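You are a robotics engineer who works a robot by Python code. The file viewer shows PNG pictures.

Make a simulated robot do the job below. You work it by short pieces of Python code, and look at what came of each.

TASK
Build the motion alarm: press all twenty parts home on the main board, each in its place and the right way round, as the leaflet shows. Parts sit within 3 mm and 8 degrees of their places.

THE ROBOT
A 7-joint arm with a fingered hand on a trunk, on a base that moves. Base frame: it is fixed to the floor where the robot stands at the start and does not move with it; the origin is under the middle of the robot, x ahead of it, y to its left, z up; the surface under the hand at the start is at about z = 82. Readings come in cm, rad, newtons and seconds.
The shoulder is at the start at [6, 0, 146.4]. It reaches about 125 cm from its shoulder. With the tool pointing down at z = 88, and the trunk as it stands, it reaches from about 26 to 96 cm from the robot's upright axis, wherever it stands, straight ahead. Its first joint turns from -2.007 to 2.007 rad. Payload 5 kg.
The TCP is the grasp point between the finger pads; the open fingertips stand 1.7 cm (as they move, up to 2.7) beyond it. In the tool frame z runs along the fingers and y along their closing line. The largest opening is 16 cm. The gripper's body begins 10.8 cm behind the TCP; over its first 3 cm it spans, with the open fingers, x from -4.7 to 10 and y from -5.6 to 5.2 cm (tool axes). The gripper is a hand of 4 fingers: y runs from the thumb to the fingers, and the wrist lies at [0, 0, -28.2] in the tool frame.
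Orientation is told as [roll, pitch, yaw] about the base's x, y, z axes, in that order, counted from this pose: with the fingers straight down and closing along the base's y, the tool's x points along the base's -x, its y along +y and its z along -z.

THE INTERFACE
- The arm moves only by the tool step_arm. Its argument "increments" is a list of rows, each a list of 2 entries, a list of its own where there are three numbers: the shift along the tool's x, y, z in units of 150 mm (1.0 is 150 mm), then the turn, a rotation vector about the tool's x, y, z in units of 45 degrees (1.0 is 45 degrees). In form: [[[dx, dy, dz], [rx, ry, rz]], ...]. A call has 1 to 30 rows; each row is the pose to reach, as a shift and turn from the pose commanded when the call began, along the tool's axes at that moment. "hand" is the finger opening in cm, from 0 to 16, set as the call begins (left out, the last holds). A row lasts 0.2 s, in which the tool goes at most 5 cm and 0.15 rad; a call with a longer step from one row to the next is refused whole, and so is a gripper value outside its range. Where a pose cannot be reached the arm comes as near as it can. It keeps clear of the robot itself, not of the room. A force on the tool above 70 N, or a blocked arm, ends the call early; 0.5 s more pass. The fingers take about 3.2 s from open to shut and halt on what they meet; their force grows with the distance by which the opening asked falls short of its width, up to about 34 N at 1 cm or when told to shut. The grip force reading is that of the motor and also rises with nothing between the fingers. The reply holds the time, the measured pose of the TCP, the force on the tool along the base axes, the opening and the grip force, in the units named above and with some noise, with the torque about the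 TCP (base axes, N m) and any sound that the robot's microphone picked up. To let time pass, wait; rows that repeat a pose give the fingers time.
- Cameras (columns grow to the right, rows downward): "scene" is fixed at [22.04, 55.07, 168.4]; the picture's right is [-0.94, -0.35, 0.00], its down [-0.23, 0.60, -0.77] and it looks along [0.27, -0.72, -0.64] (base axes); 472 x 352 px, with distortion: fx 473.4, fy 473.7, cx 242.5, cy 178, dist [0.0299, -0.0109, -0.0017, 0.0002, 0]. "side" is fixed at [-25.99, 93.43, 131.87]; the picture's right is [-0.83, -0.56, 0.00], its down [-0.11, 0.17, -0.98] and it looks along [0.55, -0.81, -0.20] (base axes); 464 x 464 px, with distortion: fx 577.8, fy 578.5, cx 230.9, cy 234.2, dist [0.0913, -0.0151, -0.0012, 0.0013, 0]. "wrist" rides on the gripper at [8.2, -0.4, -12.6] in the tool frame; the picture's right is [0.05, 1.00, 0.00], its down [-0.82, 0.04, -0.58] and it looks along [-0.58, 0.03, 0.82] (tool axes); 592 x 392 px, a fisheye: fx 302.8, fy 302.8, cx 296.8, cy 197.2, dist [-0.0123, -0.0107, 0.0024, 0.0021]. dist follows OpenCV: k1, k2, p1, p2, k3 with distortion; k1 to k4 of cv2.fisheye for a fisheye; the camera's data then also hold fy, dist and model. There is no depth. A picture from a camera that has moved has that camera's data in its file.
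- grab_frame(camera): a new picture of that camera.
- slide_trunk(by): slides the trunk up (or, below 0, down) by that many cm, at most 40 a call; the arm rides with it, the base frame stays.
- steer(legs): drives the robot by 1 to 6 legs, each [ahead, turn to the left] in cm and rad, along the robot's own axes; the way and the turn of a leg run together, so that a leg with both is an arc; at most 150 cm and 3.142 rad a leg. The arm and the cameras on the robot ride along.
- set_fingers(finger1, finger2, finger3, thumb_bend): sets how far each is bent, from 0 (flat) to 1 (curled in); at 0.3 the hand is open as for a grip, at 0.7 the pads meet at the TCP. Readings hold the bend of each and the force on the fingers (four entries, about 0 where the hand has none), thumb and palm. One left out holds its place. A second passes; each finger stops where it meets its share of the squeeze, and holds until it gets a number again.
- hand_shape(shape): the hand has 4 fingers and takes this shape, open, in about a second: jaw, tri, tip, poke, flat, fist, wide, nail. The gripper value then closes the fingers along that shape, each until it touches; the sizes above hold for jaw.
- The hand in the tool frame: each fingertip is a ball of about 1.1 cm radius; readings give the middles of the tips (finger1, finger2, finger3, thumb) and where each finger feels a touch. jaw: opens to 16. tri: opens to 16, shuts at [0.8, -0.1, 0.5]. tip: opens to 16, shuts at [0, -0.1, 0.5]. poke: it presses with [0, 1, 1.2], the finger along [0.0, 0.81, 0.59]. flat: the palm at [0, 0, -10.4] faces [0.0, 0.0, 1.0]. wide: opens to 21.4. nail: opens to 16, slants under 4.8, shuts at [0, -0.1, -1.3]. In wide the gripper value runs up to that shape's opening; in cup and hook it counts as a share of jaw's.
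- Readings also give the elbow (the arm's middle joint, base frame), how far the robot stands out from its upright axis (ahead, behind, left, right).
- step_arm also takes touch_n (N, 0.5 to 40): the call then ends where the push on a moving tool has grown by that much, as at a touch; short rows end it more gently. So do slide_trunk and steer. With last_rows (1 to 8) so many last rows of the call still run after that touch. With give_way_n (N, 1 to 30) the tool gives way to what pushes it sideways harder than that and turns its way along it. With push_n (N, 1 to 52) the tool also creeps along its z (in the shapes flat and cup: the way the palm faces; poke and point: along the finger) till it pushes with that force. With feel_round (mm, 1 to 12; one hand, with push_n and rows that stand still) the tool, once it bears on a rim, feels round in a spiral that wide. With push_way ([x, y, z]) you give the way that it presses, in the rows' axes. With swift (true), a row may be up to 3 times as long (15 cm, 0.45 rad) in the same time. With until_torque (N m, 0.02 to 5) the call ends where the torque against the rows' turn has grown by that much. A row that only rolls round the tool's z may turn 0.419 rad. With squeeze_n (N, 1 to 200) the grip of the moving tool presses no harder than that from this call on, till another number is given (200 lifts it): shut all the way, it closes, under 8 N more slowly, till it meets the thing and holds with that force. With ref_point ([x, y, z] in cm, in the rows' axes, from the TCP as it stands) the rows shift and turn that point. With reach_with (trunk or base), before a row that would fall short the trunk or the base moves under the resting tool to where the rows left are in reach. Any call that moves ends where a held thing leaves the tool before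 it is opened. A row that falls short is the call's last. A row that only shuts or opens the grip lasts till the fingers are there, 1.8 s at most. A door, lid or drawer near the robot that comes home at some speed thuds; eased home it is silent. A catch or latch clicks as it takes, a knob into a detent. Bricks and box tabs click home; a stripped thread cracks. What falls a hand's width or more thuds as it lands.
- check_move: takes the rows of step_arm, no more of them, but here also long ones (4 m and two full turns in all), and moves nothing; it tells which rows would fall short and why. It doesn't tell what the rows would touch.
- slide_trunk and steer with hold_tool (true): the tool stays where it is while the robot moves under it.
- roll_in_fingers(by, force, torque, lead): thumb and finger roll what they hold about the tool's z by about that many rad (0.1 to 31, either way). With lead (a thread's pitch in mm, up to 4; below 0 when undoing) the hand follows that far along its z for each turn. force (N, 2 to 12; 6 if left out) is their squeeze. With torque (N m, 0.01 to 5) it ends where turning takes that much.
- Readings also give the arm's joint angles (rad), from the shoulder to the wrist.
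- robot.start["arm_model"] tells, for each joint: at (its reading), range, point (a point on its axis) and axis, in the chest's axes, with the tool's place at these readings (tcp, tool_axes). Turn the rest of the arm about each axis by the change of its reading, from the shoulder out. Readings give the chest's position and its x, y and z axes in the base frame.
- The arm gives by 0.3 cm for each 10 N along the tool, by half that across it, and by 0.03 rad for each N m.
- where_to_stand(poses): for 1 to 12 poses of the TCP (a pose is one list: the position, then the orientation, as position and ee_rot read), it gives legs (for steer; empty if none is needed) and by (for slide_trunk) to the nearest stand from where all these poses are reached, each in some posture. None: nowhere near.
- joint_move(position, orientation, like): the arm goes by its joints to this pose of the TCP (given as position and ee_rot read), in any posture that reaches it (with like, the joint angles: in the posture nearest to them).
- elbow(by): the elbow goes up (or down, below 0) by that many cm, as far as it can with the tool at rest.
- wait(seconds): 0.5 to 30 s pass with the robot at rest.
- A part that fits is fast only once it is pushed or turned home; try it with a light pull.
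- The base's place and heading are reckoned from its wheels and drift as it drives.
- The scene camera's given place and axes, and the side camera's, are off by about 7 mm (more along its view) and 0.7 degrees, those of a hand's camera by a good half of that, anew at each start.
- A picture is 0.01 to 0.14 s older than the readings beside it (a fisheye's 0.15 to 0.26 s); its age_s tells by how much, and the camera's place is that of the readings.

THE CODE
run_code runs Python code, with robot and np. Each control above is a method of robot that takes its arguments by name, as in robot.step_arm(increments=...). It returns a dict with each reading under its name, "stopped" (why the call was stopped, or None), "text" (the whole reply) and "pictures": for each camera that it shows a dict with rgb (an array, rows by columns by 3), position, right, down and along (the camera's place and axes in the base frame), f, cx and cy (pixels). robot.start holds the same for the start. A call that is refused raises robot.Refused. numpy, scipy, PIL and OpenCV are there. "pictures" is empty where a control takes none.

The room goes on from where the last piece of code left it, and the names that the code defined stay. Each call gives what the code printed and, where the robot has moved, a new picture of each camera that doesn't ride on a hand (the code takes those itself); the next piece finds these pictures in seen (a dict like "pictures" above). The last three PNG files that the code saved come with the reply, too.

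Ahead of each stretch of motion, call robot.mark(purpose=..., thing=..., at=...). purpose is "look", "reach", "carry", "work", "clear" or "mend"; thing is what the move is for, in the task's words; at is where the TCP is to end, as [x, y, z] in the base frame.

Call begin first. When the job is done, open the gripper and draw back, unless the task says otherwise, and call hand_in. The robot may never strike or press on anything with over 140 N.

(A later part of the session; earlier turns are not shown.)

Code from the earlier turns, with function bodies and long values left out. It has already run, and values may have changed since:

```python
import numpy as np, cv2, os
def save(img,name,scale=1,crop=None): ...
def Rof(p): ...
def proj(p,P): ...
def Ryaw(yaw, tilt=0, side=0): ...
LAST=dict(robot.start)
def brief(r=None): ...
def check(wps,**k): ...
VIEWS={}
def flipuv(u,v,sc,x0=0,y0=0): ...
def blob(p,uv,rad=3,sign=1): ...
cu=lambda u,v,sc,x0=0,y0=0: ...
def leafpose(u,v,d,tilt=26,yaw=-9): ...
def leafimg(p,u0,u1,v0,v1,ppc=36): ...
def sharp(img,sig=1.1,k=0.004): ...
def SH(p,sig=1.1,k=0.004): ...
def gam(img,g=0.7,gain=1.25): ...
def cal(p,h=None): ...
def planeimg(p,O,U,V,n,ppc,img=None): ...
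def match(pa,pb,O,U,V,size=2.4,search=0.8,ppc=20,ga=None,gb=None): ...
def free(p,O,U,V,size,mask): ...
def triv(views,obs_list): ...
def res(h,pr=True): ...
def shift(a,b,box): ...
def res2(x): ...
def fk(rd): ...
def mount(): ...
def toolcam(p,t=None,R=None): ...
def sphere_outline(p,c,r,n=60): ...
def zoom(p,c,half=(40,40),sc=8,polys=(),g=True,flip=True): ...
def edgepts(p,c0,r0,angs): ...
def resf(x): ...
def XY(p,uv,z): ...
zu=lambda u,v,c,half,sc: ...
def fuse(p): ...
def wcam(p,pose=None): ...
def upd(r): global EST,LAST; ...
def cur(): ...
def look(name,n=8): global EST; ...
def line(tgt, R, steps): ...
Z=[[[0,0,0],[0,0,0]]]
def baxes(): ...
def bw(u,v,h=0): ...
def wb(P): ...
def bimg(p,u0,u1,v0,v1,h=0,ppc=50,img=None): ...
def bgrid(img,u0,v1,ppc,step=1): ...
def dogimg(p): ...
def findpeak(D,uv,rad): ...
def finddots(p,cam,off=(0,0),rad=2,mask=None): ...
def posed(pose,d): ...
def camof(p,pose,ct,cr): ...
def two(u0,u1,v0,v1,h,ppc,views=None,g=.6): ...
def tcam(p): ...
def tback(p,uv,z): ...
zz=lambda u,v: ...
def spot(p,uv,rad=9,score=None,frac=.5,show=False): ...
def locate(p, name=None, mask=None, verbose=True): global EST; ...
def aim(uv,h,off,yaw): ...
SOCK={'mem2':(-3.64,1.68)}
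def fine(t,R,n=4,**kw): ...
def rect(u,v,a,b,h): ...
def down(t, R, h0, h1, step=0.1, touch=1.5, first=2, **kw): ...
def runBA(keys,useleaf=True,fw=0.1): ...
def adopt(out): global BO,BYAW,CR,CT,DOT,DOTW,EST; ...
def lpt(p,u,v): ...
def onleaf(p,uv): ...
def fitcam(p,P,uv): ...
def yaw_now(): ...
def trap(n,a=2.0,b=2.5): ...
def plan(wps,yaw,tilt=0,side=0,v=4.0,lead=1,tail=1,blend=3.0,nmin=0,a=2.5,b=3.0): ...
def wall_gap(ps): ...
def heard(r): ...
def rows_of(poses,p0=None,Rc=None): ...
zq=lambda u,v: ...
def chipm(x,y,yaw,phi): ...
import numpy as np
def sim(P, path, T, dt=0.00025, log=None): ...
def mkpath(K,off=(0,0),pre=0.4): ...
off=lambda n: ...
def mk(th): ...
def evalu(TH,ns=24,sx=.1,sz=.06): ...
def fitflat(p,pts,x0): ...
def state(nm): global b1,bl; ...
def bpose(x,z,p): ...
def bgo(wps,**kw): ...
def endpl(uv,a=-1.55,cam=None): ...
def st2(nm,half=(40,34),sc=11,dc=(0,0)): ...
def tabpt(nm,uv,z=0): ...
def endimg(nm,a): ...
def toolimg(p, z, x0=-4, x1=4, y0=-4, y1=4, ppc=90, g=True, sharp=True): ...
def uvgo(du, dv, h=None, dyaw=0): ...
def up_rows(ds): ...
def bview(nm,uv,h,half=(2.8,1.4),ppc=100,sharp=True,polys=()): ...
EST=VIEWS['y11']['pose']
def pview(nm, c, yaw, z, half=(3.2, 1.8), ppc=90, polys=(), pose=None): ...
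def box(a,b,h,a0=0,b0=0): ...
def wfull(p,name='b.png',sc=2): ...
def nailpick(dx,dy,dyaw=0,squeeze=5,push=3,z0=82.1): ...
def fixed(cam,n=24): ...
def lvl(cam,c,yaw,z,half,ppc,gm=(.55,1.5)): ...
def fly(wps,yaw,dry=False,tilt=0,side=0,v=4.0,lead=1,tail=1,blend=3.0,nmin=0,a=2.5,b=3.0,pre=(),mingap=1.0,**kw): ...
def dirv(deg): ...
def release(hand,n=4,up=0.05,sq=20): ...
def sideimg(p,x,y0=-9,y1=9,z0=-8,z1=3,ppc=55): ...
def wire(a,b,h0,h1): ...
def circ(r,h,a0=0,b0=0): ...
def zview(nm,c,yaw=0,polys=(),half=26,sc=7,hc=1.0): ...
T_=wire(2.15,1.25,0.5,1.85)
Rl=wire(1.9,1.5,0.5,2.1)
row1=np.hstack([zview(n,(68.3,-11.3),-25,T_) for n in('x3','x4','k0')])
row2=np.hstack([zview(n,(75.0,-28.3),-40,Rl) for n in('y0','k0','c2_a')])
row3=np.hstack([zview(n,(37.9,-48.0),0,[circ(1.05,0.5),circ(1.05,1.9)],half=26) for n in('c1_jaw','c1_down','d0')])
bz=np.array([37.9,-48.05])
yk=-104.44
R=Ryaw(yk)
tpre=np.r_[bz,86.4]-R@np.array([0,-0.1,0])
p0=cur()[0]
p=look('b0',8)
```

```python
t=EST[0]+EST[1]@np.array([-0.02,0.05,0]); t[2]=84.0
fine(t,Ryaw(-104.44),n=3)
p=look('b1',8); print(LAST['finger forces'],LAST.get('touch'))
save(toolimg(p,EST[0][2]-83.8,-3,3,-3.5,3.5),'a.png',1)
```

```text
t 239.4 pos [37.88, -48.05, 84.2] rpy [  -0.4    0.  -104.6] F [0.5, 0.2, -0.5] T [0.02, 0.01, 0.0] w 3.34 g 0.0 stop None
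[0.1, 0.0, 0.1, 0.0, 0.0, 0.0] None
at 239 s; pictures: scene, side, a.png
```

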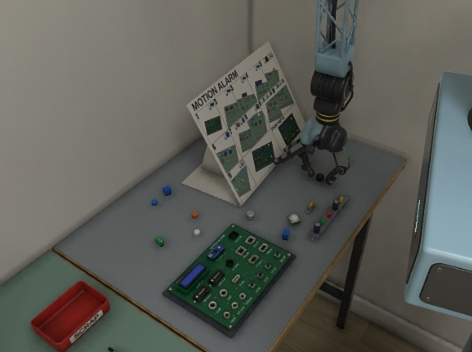

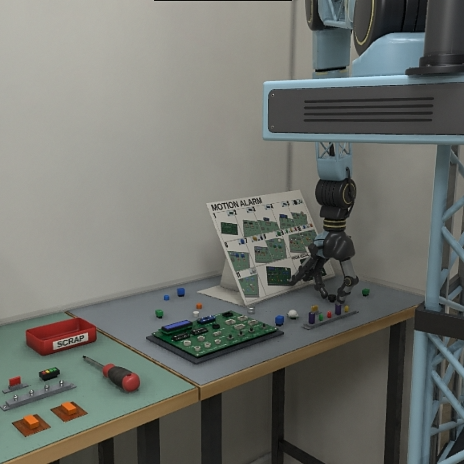

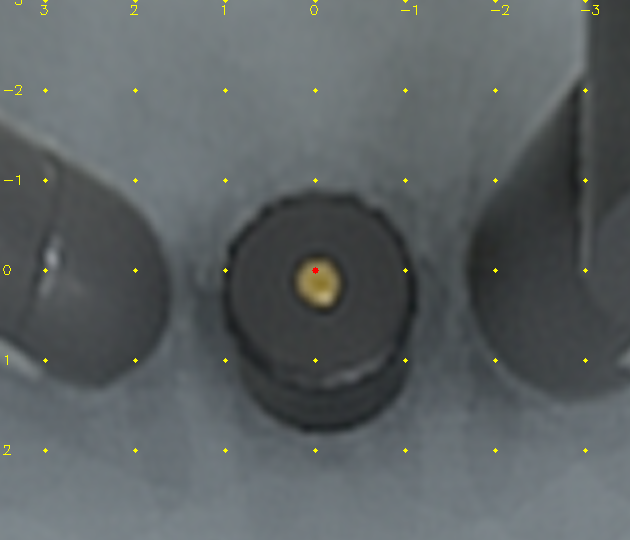

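```python
t=EST[0]+EST[1]@np.array([0.18,-0.03,0])
down(t,Ryaw(-104.44),84.0,83.5,step=0.08,touch=1.2,first=2)
p=look('b2',8); a=toolimg(p,EST[0][2]-83.8,-3,3,-3,3); save(a,'a.png',1)
```

```text
t 240.6 pos [37.96, -47.87, 83.9] rpy [ 1.000e-01  0.000e+00 -1.045e+02] F [-0.9, 0.4, 0.9] T [-0.02, 0.0, -0.02] w 3.33 g 0.0 stop stopped in row 4: the force on the tool changed by as much as was asked; the commanded pose now lies on the row's line, as far along as the tool got
[0.0, 0.0, 0.0, 0.0, 0.4, 0.0] [None, None, None, [0.06, -3.27, 1.95]] ["joints allow a turn about the tool's z of: [4.887, -3.491]", 'trunk travel left (down, up): [-82.5, 16.5]', "stopped in row 4: the force on the tool changed by as much as was asked; the commanded pose now lies on the row's line, as far along as the tool got"]
at 241 s; pictures: scene, side, a.png
```

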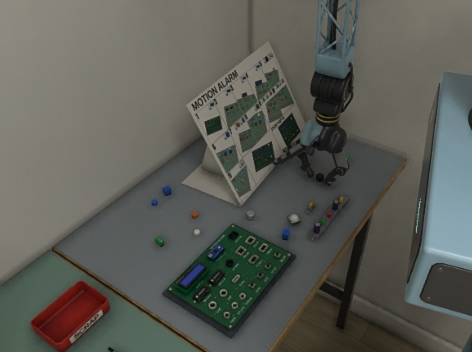

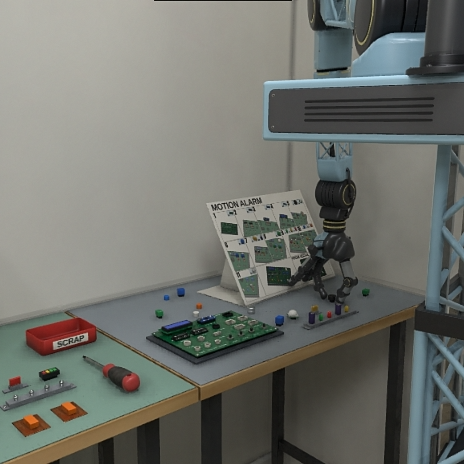

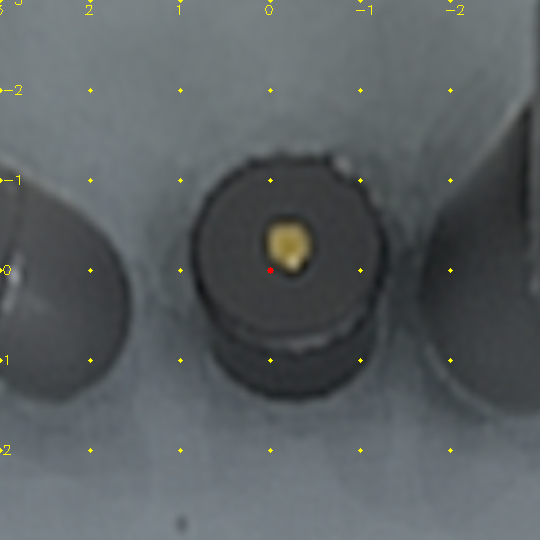

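```python
row=[[[-0.18/15,-0.13/15,-0.1/15],[0,0,0]]]
r=upd(robot.step_arm(increments=row*5,hand=0,squeeze_n=7)); brief(); print(r['fingertips'],r['finger forces'],r.get('touch'))
p=look('b3',8); zB=0.2; a=toolimg(p,zB,-2.5,2.5,-2.5,2.5)
tm,Rm=aim(SOCK['sounder'],2.05,(0,0),-104.44)
robot.mark(purpose='carry',thing='buzzer',at=[float(x) for x in tm])
r=upd(robot.step_arm(increments=up_rows((0.2,0.6,1.0,1.2)))); brief(); print(r['fingertips'],r['finger forces'],r.get('touch'))
p=look('b4',8); save(np.hstack([a,toolimg(p,zB,-2.5,2.5,-2.5,2.5)]),'a.png',1)
S_=SOCK['sounder']
save(np.hstack([np.vstack([bview(n,S_,h,(1.5,1.5),100) for h in (0,.55)]) for n in('board1','x3','c1_over','d8')]),'b.png',1)
```

```text
t 242.1 pos [37.72, -48.07, 83.95] rpy [ 1.000e-01 -1.000e-01 -1.045e+02] F [0.1, 0.4, 1.1] T [0.01, 0.03, -0.03] w 1.85 g 7.0 stop None
[[2.98, 11.37, -0.66], [-0.01, 1.88, 0.58], [-3.0, 11.43, -0.66], [0.0, -2.17, 0.36]] [0.0, 5.8, 0.0, 0.0, 6.1, 0.0] [None, [0.03, 1.2, 0.6], None, [0.01, -1.32, 0.49]]
t 243.4 pos [37.75, -48.03, 85.15] rpy [ 1.000e-01 -1.000e-01 -1.045e+02] F [-0.5, 0.4, 0.0] T [0.0, -0.03, -0.02] w 1.84 g 6.9 stop None
[[3.04, 9.6, 0.49], [-0.01, 1.88, 0.58], [-3.01, 9.8, 0.3], [0.0, -2.17, 0.36]] [0.0, 5.8, 0.1, 0.1, 5.8, 0.0] [None, [0.03, 1.1, 0.59], None, [0.0, -1.24, 0.38]]
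at 243 s; pictures: scene, side, a.png, b.png
```

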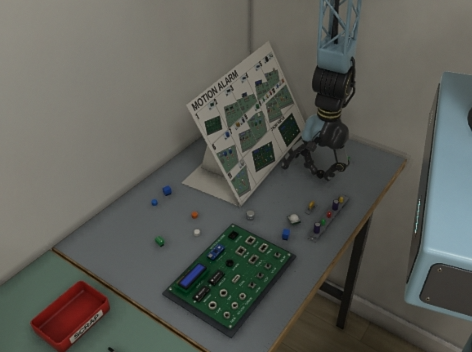

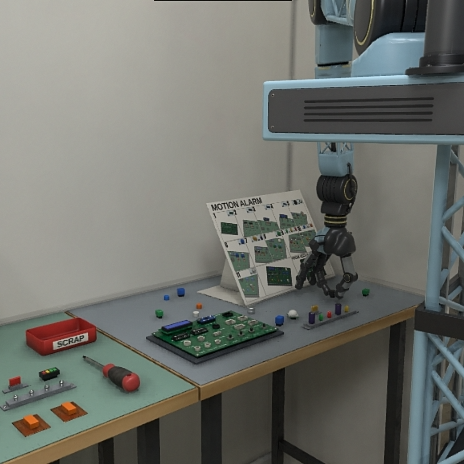

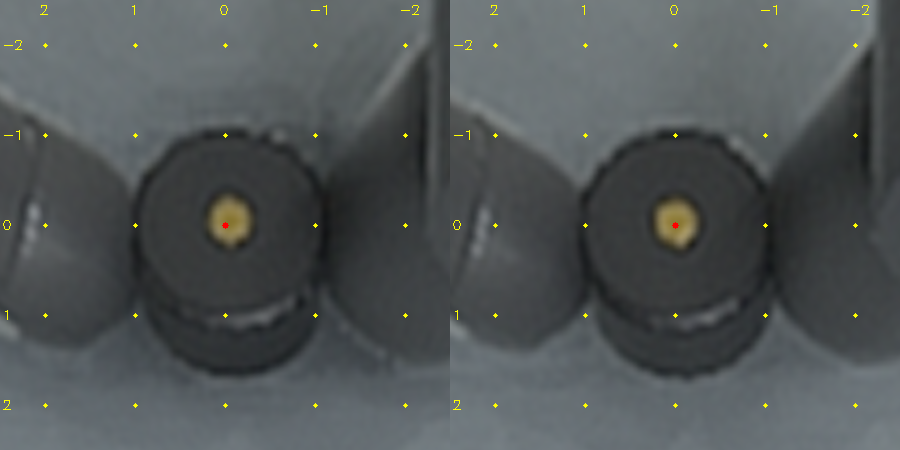

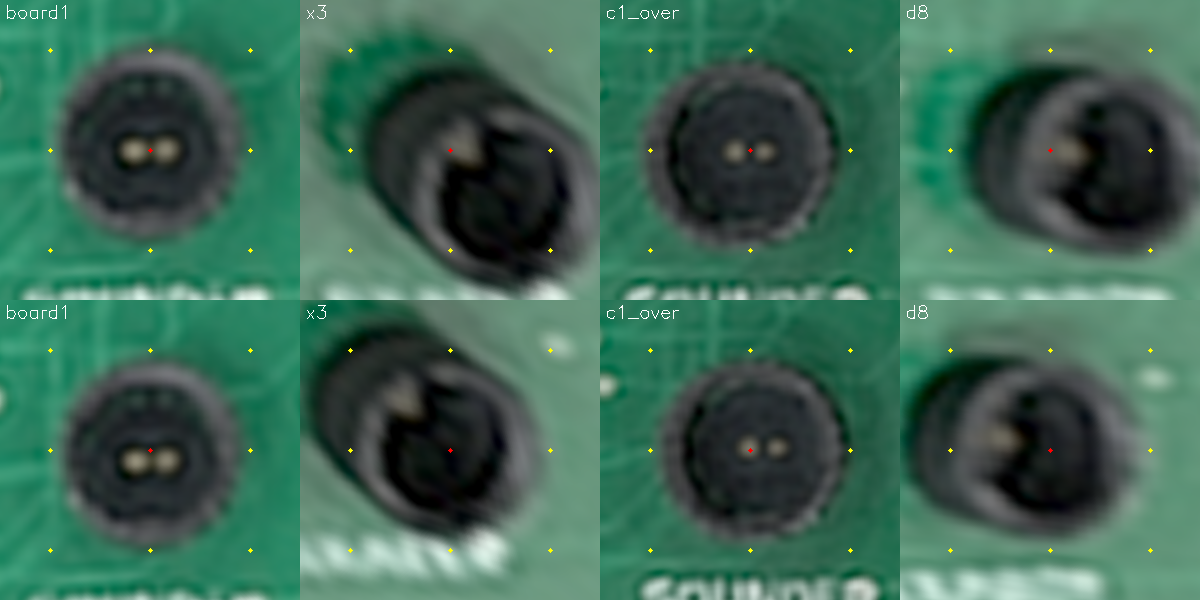

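```python
SOCK['sounder']=(1.43,1.655)
tm,Rm=aim(SOCK['sounder'],2.95,(0,-0.03),-104.44); p0=cur()[0]
fly([np.r_[p0[:2]+[0.3,2],88.2],np.array([42.,-28.,88.6]),np.r_[tm[:2]+[-0.4,-1.2],88.3],tm],-104.44,blend=2.2,v=4.2)
r=LAST; print(r['fingertips'],r['finger forces'],r.get('touch'))
p=look('b5',8); locate(p,'b5'); print('target',wb(tm).round(2)); save(np.hstack([toolimg(VIEWS['b4'],zB,-2.5,3.5,-2.5,2.5),toolimg(p,zB,-2.5,3.5,-2.5,2.5)]),'a.png',1)
```

```text
13 rows; gaps back wall, side wall, leaflet [25.1 18.4  2.3] | every row is in reach
t 246.2 pos [47.79, -14.59, 88.15] rpy [ 1.000e-01  0.000e+00 -1.046e+02] F [-0.3, 0.8, 0.0] T [0.01, 0.02, -0.02] w 0.29 g 0.0 stop stopped in row 12: the held thing left the tool; the commanded pose is now the measured one
[[2.94, 12.29, -1.35], [-0.05, 1.11, 0.66], [-3.06, 12.42, -1.41], [0.06, -1.6, 0.45]] [0.0, 0.0, 0.0, 0.0, 0.1, 0.1] None
located with 25 dots, err 0.09 shift [ 0.08  0.22 -0.01] [-0.0019  0.0008  0.0009] tcp uvh [6.02 1.02 4.35] rpy [ 1.7000e-01 -9.0000e-02 -1.0452e+02]
target [1.43 1.68 2.95]
at 246 s; pictures: scene, side, a.png
```

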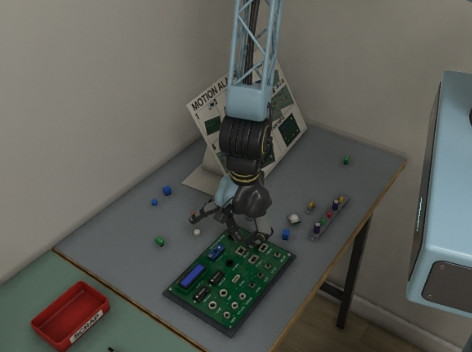

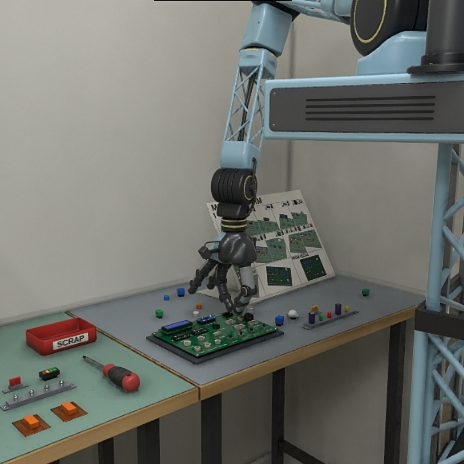

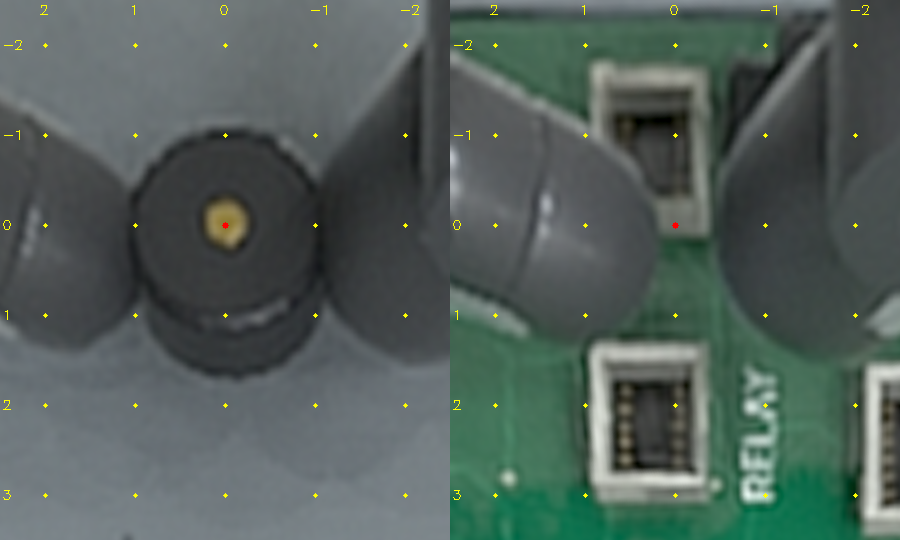

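```python
wfull(VIEWS['b5'],'a.png',2)
sc_=fixed('scene'); si_=fixed('side')
cw=bw(10.5,0,0.77).reshape(3); ims=[]
for c in (sc_,si_):
    uv=proj(c,[cw])[0]; ims.append(zoom(SH(c,.8,.03),uv,(40,30),8,flip=False))
save(np.hstack(ims),'b.png',1); print(LAST['text'].split('\n')[-3:])
```

```text
['chest position: [0.08, -0.05, 147.18]', 'chest axes: [[1.0, -0.0001, 0.0], [0.0001, 1.0, 0.0006], [0.0, -0.0006, 1.0]]', 'stopped in row 12: the held thing left the tool; the commanded pose is now the measured one']
at 246 s; pictures: a.png, b.png
```

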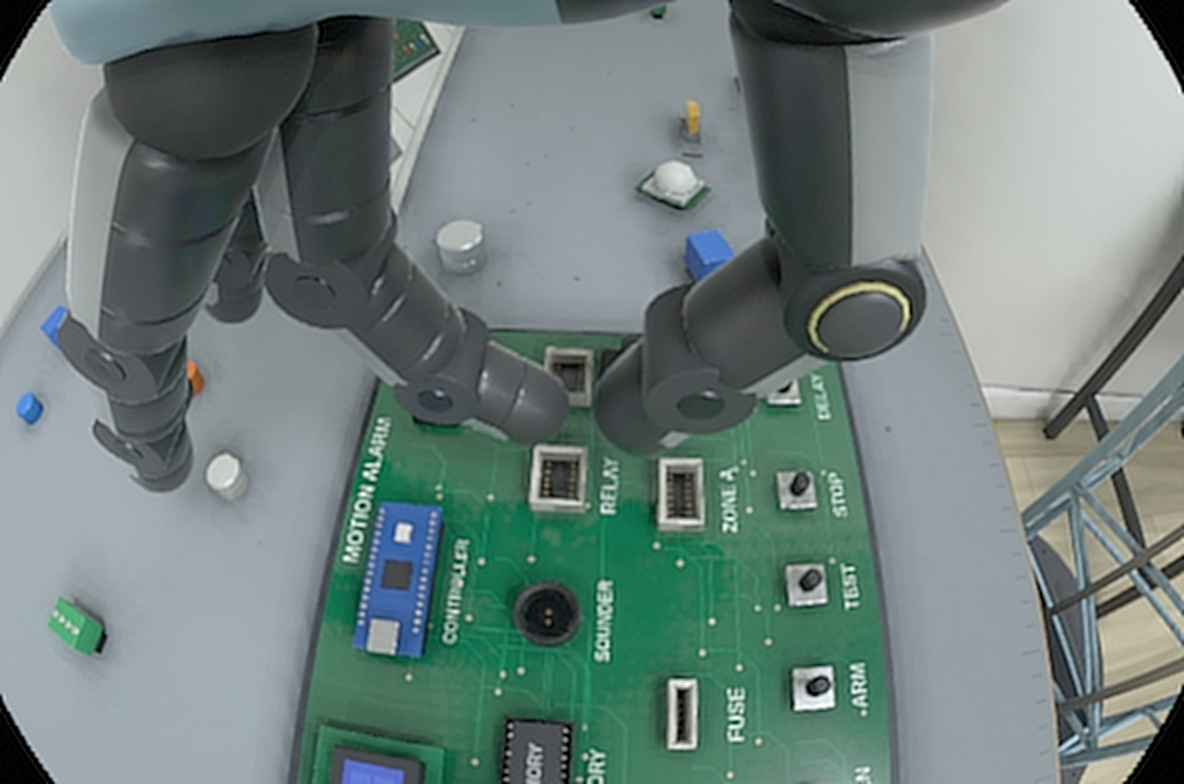

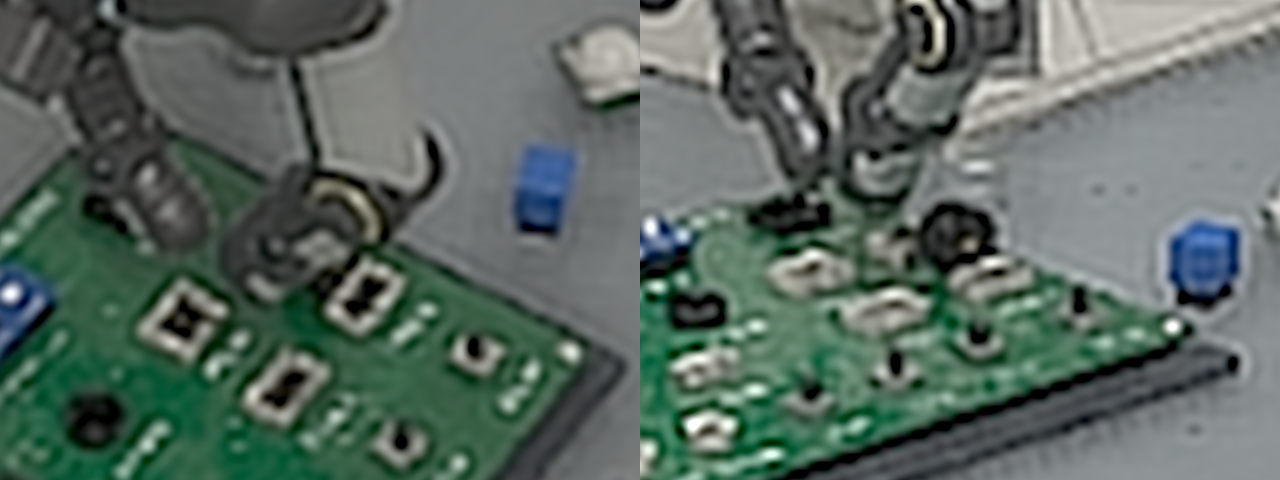

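```python
yk=-14.44
tm,Rm=aim((10.2,-0.6),4.4,(0,0),yk)
robot.mark(purpose='mend',thing='buzzer (fallen on its side)',at=[float(x) for x in tm-[0,0,2.2]])
fly([tm+[0,0,0]],yk,lead=0,tail=0,hand=3.4)
p=look('e0',8); locate(p,'e0'); print(LAST['joint angles'])
save(np.hstack([bview('e0',(10,-0.4),h,(2.8,2.8),90) for h in (0.55,1.08)]),'a.png',1); wfull(p)
```

```text
13 rows; gaps back wall, side wall, leaflet [25.6 46.7 99. ] | every row is in reach
t 249.3 pos [45.33, -18.05, 88.21] rpy [  0.   -0.1 -14.4] F [-0.3, 0.6, 0.3] T [-0.03, 0.01, 0.02] w 3.25 g 0.1 stop None
located with 24 dots, err 0.07 shift [-0.02  0.12 -0.06] [ 0.0007  0.0005 -0.0001] tcp uvh [10.11 -0.6   4.44] rpy [ 6.00e-02 -1.00e-02 -1.44e+01]
[0.497, 1.173, 0.063, 2.159, 0.295, -0.199, -2.082]
at 249 s; pictures: scene, side, a.png, b.png
```

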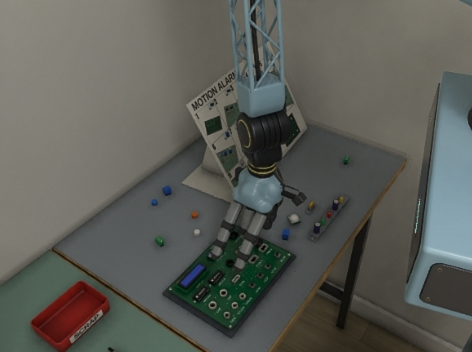

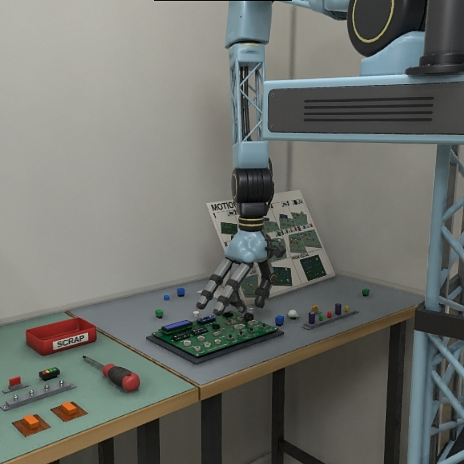

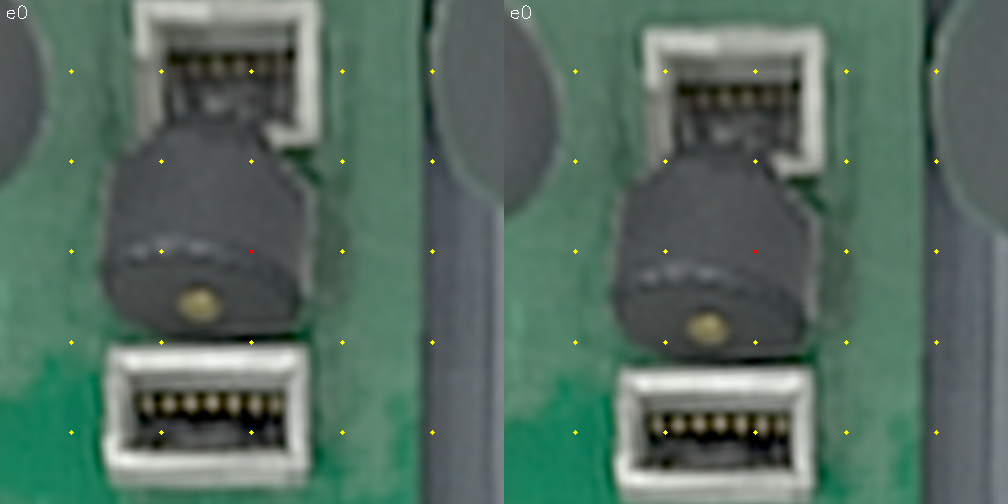

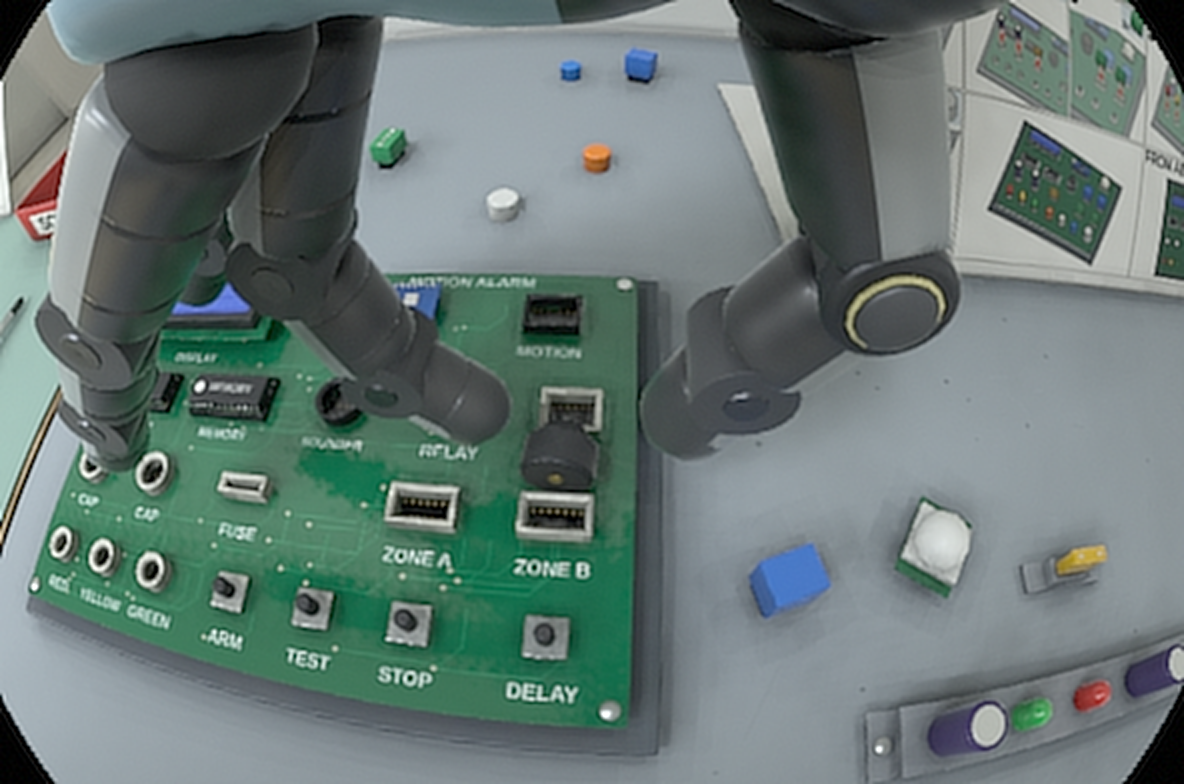

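```python
tm,Rm=aim((9.53,-0.58),2.15,(0,-0.03),-14.44)
fine(tm,Rm,n=3,hand=2.9)
r=upd(robot.step_arm(increments=Z*3,hand=1.4,squeeze_n=1.5)); brief(); print(r['fingertips'],r['finger forces'],r.get('touch'))
p=look('e1',8); locate(p,'e1')
save(np.hstack([bview('e1',(10,-0.4),1.08,(2.8,2.8),90),toolimg(p,wb(EST[0])[2]-1.08,-2.8,2.8,-2.8,2.8)]),'a.png',1)
```

```text
t 250.4 pos [45.44, -17.57, 85.92] rpy [  0.    0.  -14.4] F [0.3, 0.8, 0.5] T [0.01, 0.03, 0.0] w 2.87 g 0.0 stop None
t 251.9 pos [45.44, -17.58, 85.94] rpy [  0.   -0.1 -14.4] F [-1.5, 0.6, 0.0] T [0.02, -0.01, 0.03] w 1.95 g 2.0 stop None
[[3.0, 11.91, -1.04], [0.02, 1.92, 0.53], [-3.03, 11.69, -0.77], [0.02, -2.23, 0.43]] [0.1, 1.1, 0.0, 0.1, 1.0, 0.0] [None, [0.12, 1.09, 0.93], None, [-0.1, -1.07, 0.84]]
located with 24 dots, err 0.12 shift [ 0.05  0.13 -0.08] [ 0.0011 -0.0003  0.0003] tcp uvh [ 9.57 -0.53  2.07] rpy [  0.09  -0.   -14.41]
Traceback (most recent call last):
  File "code145", line 5, in <module>
    save(np.hstack([bview('e1',(10,-0.4),1.08,(2.8,2.8),90),toolimg(p,wb(EST[0])[2]-1.08,-2.8,2.8,-2.8,2.8)]),'a.png',1)
         ~~~~~~~~~^^^^^^^^^^^^^^^^^^^^^^^^^^^^^^^^^^^^^^^^^^^^^^^^^^^^^^^^^^^^^^^^^^^^^^^^^^^^^^^^^^^^^^^^^^^
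ValueError: all the input array dimensions except for the concatenation axis must match exactly, but along dimension 0, the array at index 0 has size 504 and the array at index 1 has size 503
at 252 s; pictures: scene, side
```

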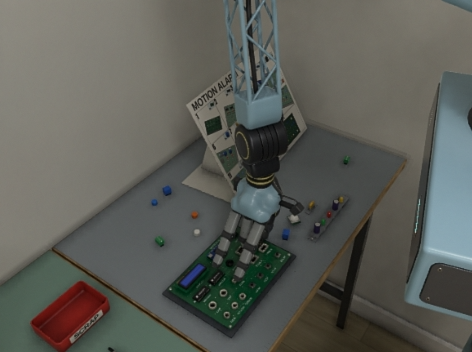

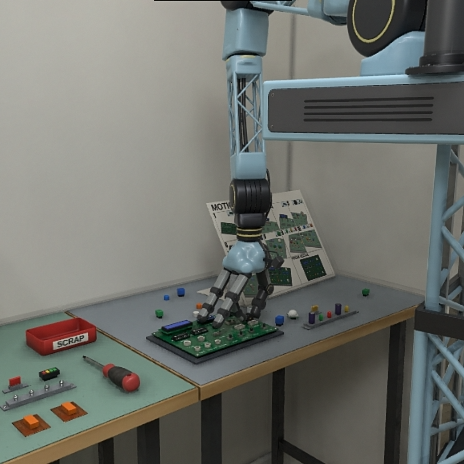

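```python
def hs(ims):
    H=max(i.shape[0] for i in ims); return np.hstack([np.pad(i,((0,H-i.shape[0]),(0,0),(0,0))) for i in ims])
def vs(ims):
    W=max(i.shape[1] for i in ims); return np.vstack([np.pad(i,((0,0),(0,W-i.shape[1]),(0,0))) for i in ims])
a=bview('e1',(9.5,-0.4),1.08,(2.8,2.8),90)
tm,Rm=aim((3.55,-0.55),2.22,(0,0),-14.44); p0=cur()[0]
f=trap(7,2,2.5); r=upd(robot.step_arm(increments=rows_of([(p0+(tm-p0)*x+[0,0,0.12*(1-x)],Rm) for x in f]))); brief(); heard(r); print(r['fingertips'],r['finger forces'],r.get('touch'))
p=look('e2',8); locate(p,'e2')
save(hs([a,bview('e2',(3.5,-0.4),1.08,(2.8,2.8),90)]),'a.png',1)
```

```text
t 253.7 pos [47.02, -11.79, 86.11] rpy [  0.   -0.1 -14.4] F [0.5, 0.5, 0.4] T [0.0, 0.01, -0.01] w 2.0 g 1.3 stop None
[[3.04, 11.51, -0.64], [0.02, 1.92, 0.53], [-3.06, 11.93, -1.01], [0.02, -2.23, 0.43]] [0.0, 1.3, 0.1, 0.0, 1.3, 0.0] [None, [0.16, 1.17, 0.92], None, [-0.06, -1.02, 0.75]]
located with 28 dots, err 0.13 shift [-0.04 -0.01 -0.08] [ 0.0005 -0.0001  0.0013] tcp uvh [ 3.71 -0.59  2.25] rpy [ 1.000e-01 -1.000e-02 -1.434e+01]
at 254 s; pictures: scene, side, a.png
```

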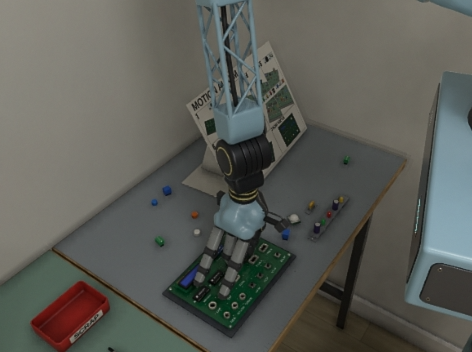

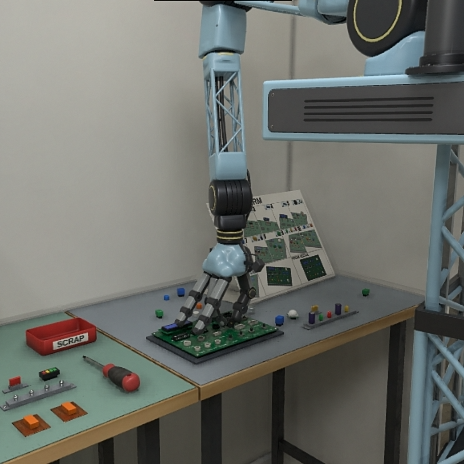

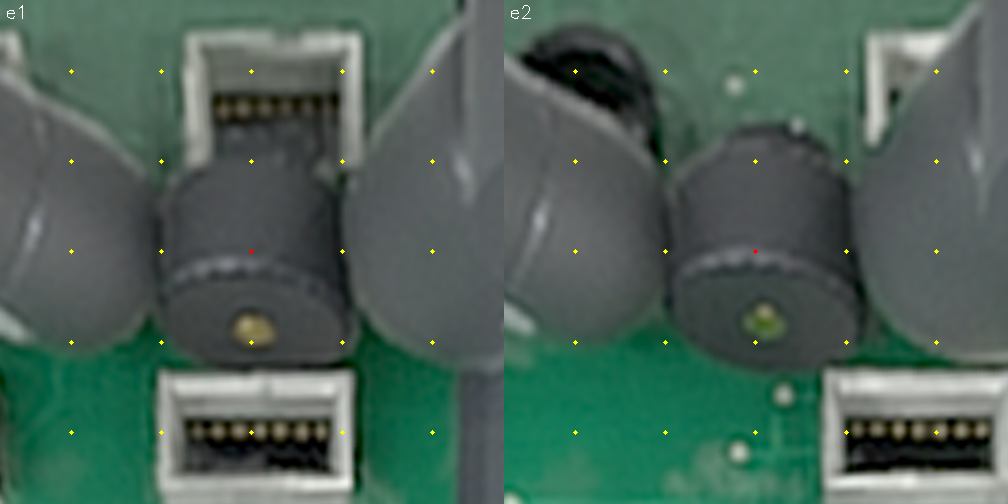

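```python
R=Ryaw(-14.44); P=lambda u,v,h:(bw(u,v,h).reshape(3),R)
r=upd(robot.step_arm(increments=rows_of([P(3.68,-0.59,2.17),P(3.68,-0.59,2.15),P(3.68,-0.6,2.3),P(3.68,-0.9,2.68),P(3.66,-1.8,2.72),P(3.64,-2.55,2.68),P(3.64,-2.7,2.65)]),hand=2.7)); brief(); print(r['finger forces'])
r=upd(robot.step_arm(increments=Z*2,hand=0.15)); brief(); print(r['fingertips'],r['finger forces'])
p=look('e3',8); locate(p,'e3')
save(hs([bview('e2',(3.5,-0.4),1.08,(2.8,2.8),90),bview('e3',(3.5,-0.4),1.08,(2.8,2.8),90)]),'a.png',1)
```

```text
t 255.7 pos [44.87, -11.17, 86.66] rpy [  0.   -0.1 -14.4] F [-0.1, 0.3, -0.2] T [0.05, 0.0, 0.02] w 2.68 g 0.1 stop None
[0.0, 0.0, 0.0, 0.0, 0.1, 0.0]
t 257.6 pos [44.88, -11.17, 86.67] rpy [  0.   -0.1 -14.4] F [-0.7, 0.6, -0.3] T [0.0, -0.02, 0.0] w 0.01 g 1.5 stop None
[[3.03, 11.92, -0.98], [0.04, 0.91, 0.71], [-2.99, 11.82, -0.96], [0.06, -1.22, 0.28]] [0.1, 0.0, 0.0, 0.0, 0.0, 0.1]
located with 28 dots, err 0.11 shift [-0.01  0.09 -0.11] [0.0007 0.0003 0.0003] tcp uvh [ 3.53 -2.67  2.71] rpy [  0.06  -0.   -14.38]
at 258 s; pictures: scene, side, a.png
```

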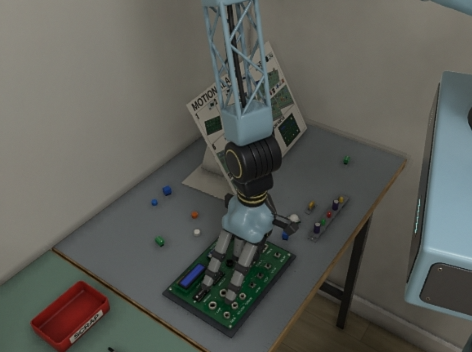

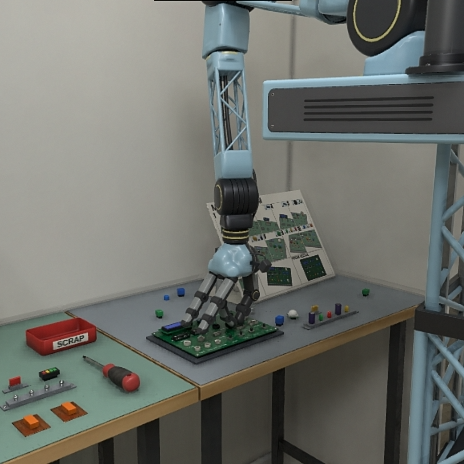

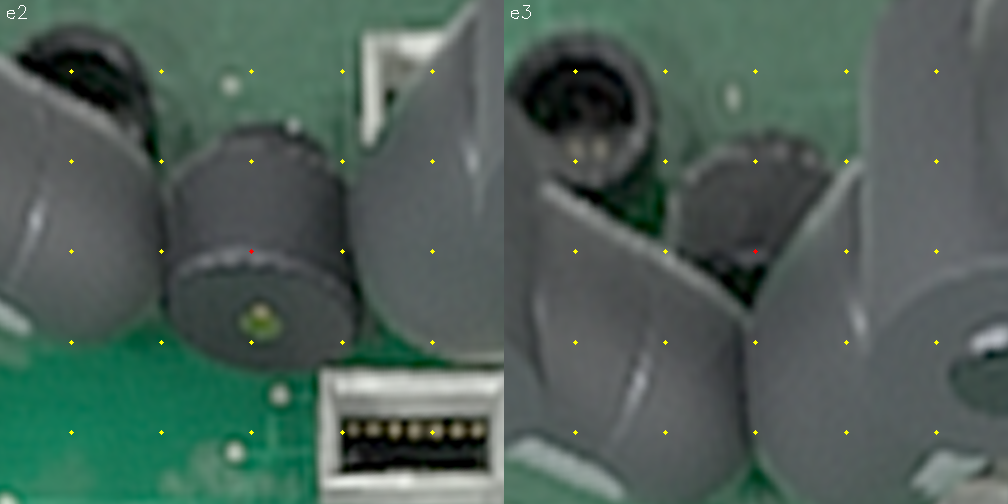

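```python
r=upd(robot.step_arm(increments=rows_of([P(3.55,v,h) for v,h in((-2.3,2.66),(-1.9,2.74),(-1.5,2.87),(-1.1,3.0),(-0.7,3.12),(-0.3,3.23),(0.1,3.34),(0.35,3.48))]))); brief(); heard(r); print(r['finger forces'],r.get('touch'))
p=look('e4',8); locate(p,'e4')
def fz(c3,half=(24,18),sc=12):
    ims=[]
    for n in('scene','side'):
        c=fixed(n,16); uv=proj(c,[np.array(c3).reshape(3)])[0]; ims.append(zoom(SH(c,.8,.03),uv,half,sc,flip=False))
    return hs(ims)
save(bview('e4',(3.5,0.6),1.08,(2.8,2.8),90),'a.png',1); save(fz(bw(3.5,1,1)),'b.png',1)
```

```text
t 259.7 pos [47.8, -11.97, 87.23] rpy [ -0.6   0.2 -14.4] F [0.5, 0.0, 1.3] T [0.01, -0.02, 0.0] w 0.01 g 1.0 stop None
[0.0, 0.1, 0.0, 0.0, 0.0, 0.0] None
located with 23 dots, err 0.09 shift [-0.    0.06 -0.01] [-0.0007  0.0003  0.0004] tcp uvh [3.64 0.35 3.47] rpy [ -0.58   0.19 -14.39]
at 260 s; pictures: scene, side, a.png, b.png
```

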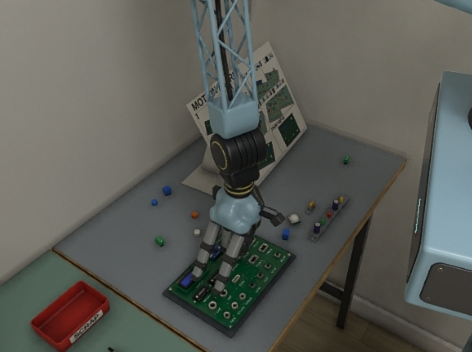

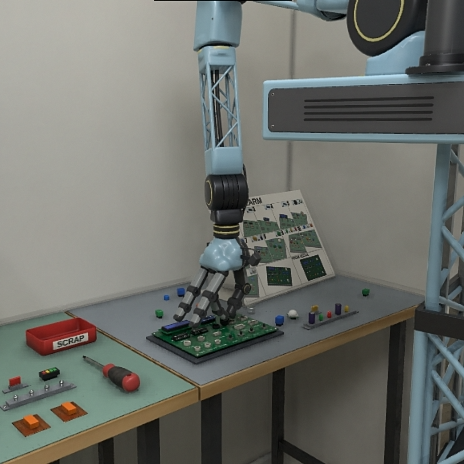

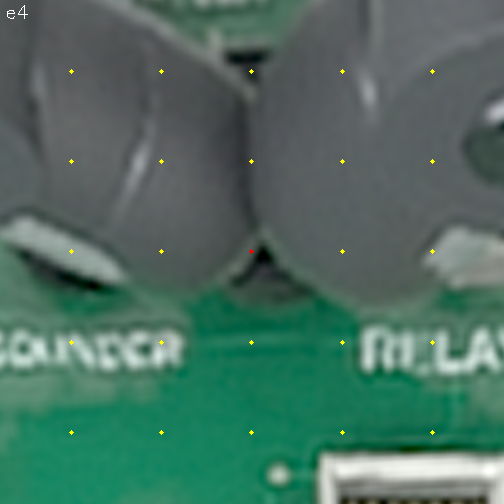

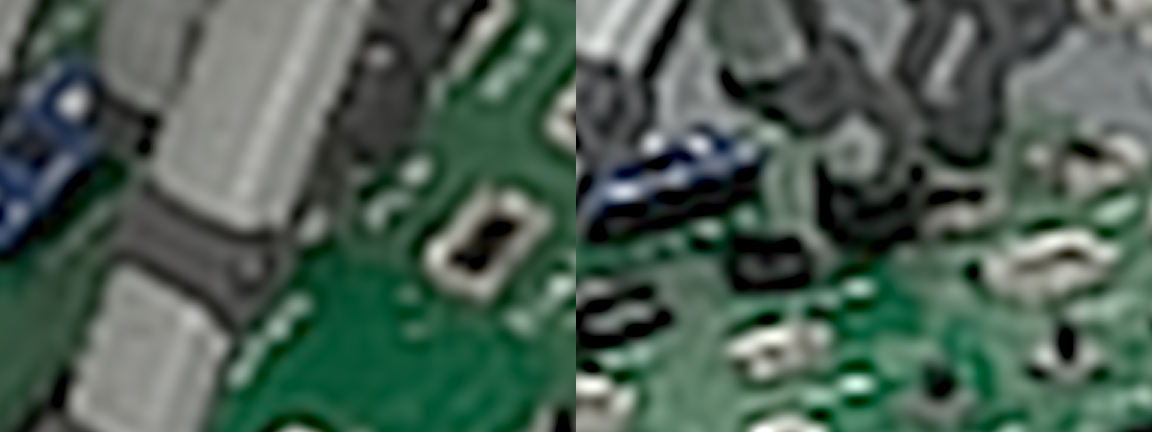

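```python
tm,Rm=aim((3.6,1.35),4.1,(0,0),-104.44); p0=cur()[0]
robot.mark(purpose='mend',thing='buzzer (grip it anew)',at=[float(x) for x in tm-[0,0,2]])
fly([p0+[0,0,0.9],tm+[0,0,.3],tm],-104.44,lead=1,tail=0,blend=0.6,a=1,hand=3.2)
p=look('e5',8); locate(p,'e5')
save(hs([bview('e5',(2.6,1.5),1.8,(2.8,2.4),90),toolimg(p,wb(EST[0])[2]-1.8,-2.5,3.5,-2.5,2.5)]),'a.png',1)
```

```text
14 rows; gaps back wall, side wall, leaflet [25.1 53.3 99. ] | every row is in reach
t 263.5 pos [48.83, -12.22, 87.94] rpy [-1.000e-01  1.000e-01 -1.045e+02] F [0.3, 0.3, -0.1] T [-0.04, -0.01, -0.02] w 3.08 g 0.2 stop None
located with 23 dots, err 0.1 shift [-0.17  0.08 -0.03] [ 0.0009 -0.0007  0.0069] tcp uvh [3.66 1.17 4.11] rpy [-9.0000e-02  2.0000e-01 -1.0414e+02]
at 264 s; pictures: scene, side, a.png
```

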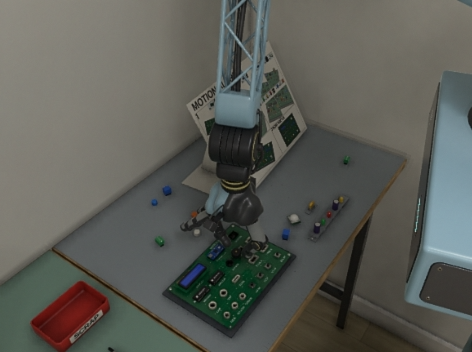

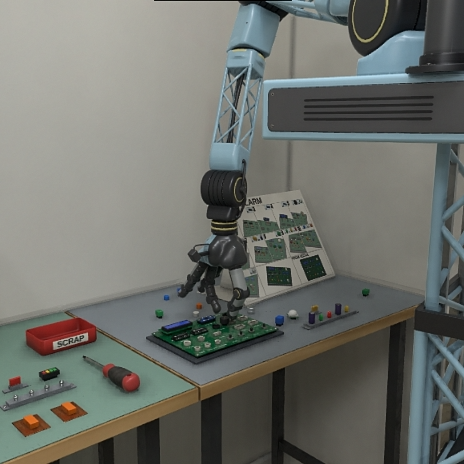

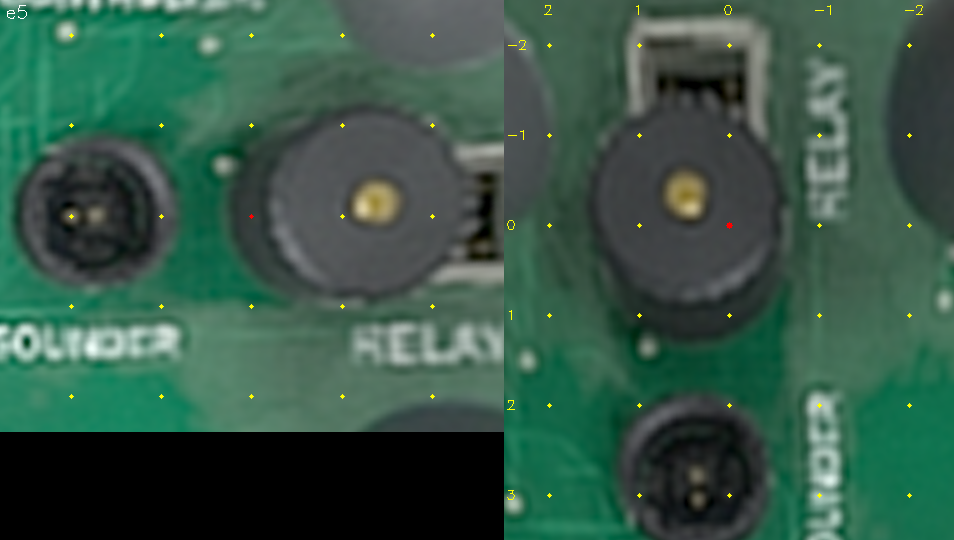

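```python
yk=-119.; tm,Rm=aim((3.95,1.64),2.06,(0,-0.03),yk); p0=cur()[0]
r=upd(robot.step_arm(increments=rows_of([(np.r_[(p0[:2]+tm[:2])/2,p0[2]-.15],Ryaw(-111)),(np.r_[tm[:2],p0[2]-.6],Ryaw(-118)),(tm+[0,0,.6],Rm),(tm+[0,0,.15],Rm),(tm,Rm)]),hand=2.75)); brief(); print(r['finger forces'])
p=look('e6',8); locate(p,'e6'); zB=wb(EST[0])[2]-1.8
save(toolimg(p,zB,-2.5,3.5,-2.5,2.5),'a.png',1)
```

```text
t 265.0 pos [49.23, -12.48, 85.87] rpy [ 2.000e-01 -1.000e-01 -1.193e+02] F [-0.4, 0.7, -1.2] T [-0.01, -0.01, 0.01] w 2.93 g 0.0 stop None
[0.0, 0.1, 0.0, 0.1, 0.1, 0.1]
located with 19 dots, err 0.12 shift [-0.06  0.02  0.04] [-0.0005  0.0002 -0.0005] tcp uvh [3.92 1.78 2.2 ] rpy [ 2.0000e-01 -1.1000e-01 -1.1936e+02]
at 265 s; pictures: scene, side, a.png
```

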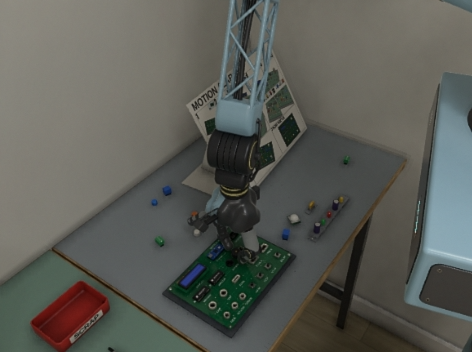

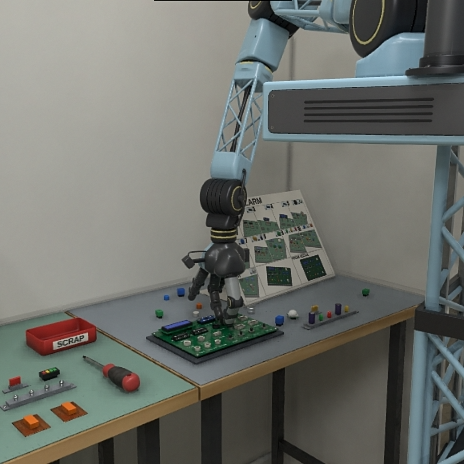

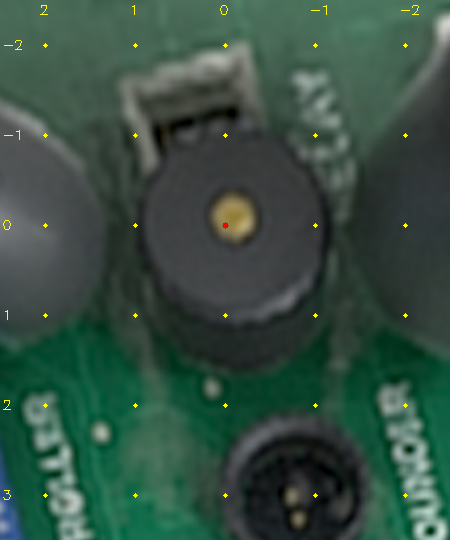

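```python
row=[[[-0.02/15,-0.06/15,0.17/15],[0,0,0]]]
r=upd(robot.step_arm(increments=row*3,hand=1.2,squeeze_n=2.5)); brief(); print(r['fingertips'],r['finger forces'],r.get('touch'))
p=look('e7',8); locate(p,'e7'); zB=wb(EST[0])[2]-1.8; a=toolimg(p,zB,-2.5,3.5,-2.5,2.5); h0=wb(EST[0])[2]
tm,Rm=aim(SOCK['sounder'],h0+0.78,(0,-0.03),yk); p0=cur()[0]
robot.mark(purpose='carry',thing='buzzer',at=[float(x) for x in tm-[0,0,.75]])
if min(r['finger forces'][1],r['finger forces'][4])>0.8:
    r=upd(robot.step_arm(increments=rows_of([(p0+[0,0,.3],Rm),(p0+[0,0,.8],Rm),((p0+tm)/2+[0,0,.55],Rm),(tm*.9+p0*.1+[0,0,.12],Rm),(tm,Rm)]))); brief(); print(r['fingertips'],r['finger forces'],r.get('touch'))
    p=look('e8',8); locate(p,'e8'); print('target',wb(tm).round(2),zB); a=hs([a,toolimg(p,zB,-2.5,3.5,-2.5,2.5)])
save(a,'a.png',1)
```

```text
t 266.1 pos [49.07, -12.6, 85.77] rpy [ 2.000e-01 -1.000e-01 -1.193e+02] F [0.5, 0.7, 1.5] T [-0.01, 0.0, 0.03] w 2.26 g 2.7 stop None
[[3.04, 12.11, -1.07], [0.0, 2.02, 0.58], [-3.04, 11.5, -0.67], [0.0, -2.22, 0.46]] [0.0, 2.0, 0.0, 0.0, 1.9, 0.1] [None, [-0.03, 1.12, 0.62], None, [0.0, -1.18, 0.43]]
located with 19 dots, err 0.09 shift [-0.09  0.13 -0.02] [ 0.0001 -0.      0.0007] tcp uvh [3.97 1.69 1.97] rpy [ 2.200e-01 -8.000e-02 -1.193e+02]
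t 267.4 pos [49.77, -10.21, 86.42] rpy [  -0.2    0.2 -119.4] F [0.5, 0.3, 0.3] T [0.03, 0.01, 0.01] w 2.06 g 2.6 stop None
[[2.93, 11.32, -0.57], [0.0, 2.02, 0.58], [-2.98, 11.83, -0.75], [0.0, -2.22, 0.46]] [0.0, 2.3, 0.1, 0.0, 2.1, 0.0] [None, [-0.12, 1.12, 0.59], None, [-0.01, -1.15, 0.46]]
located with 19 dots, err 0.13 shift [-0.13 -0.07  0.01] [0.0002 0.0003 0.0001] tcp uvh [1.63 1.66 2.71] rpy [  -0.15    0.19 -119.38]
target [1.44 1.68 2.75] 0.1695406720730943
at 267 s; pictures: scene, side, a.png
```

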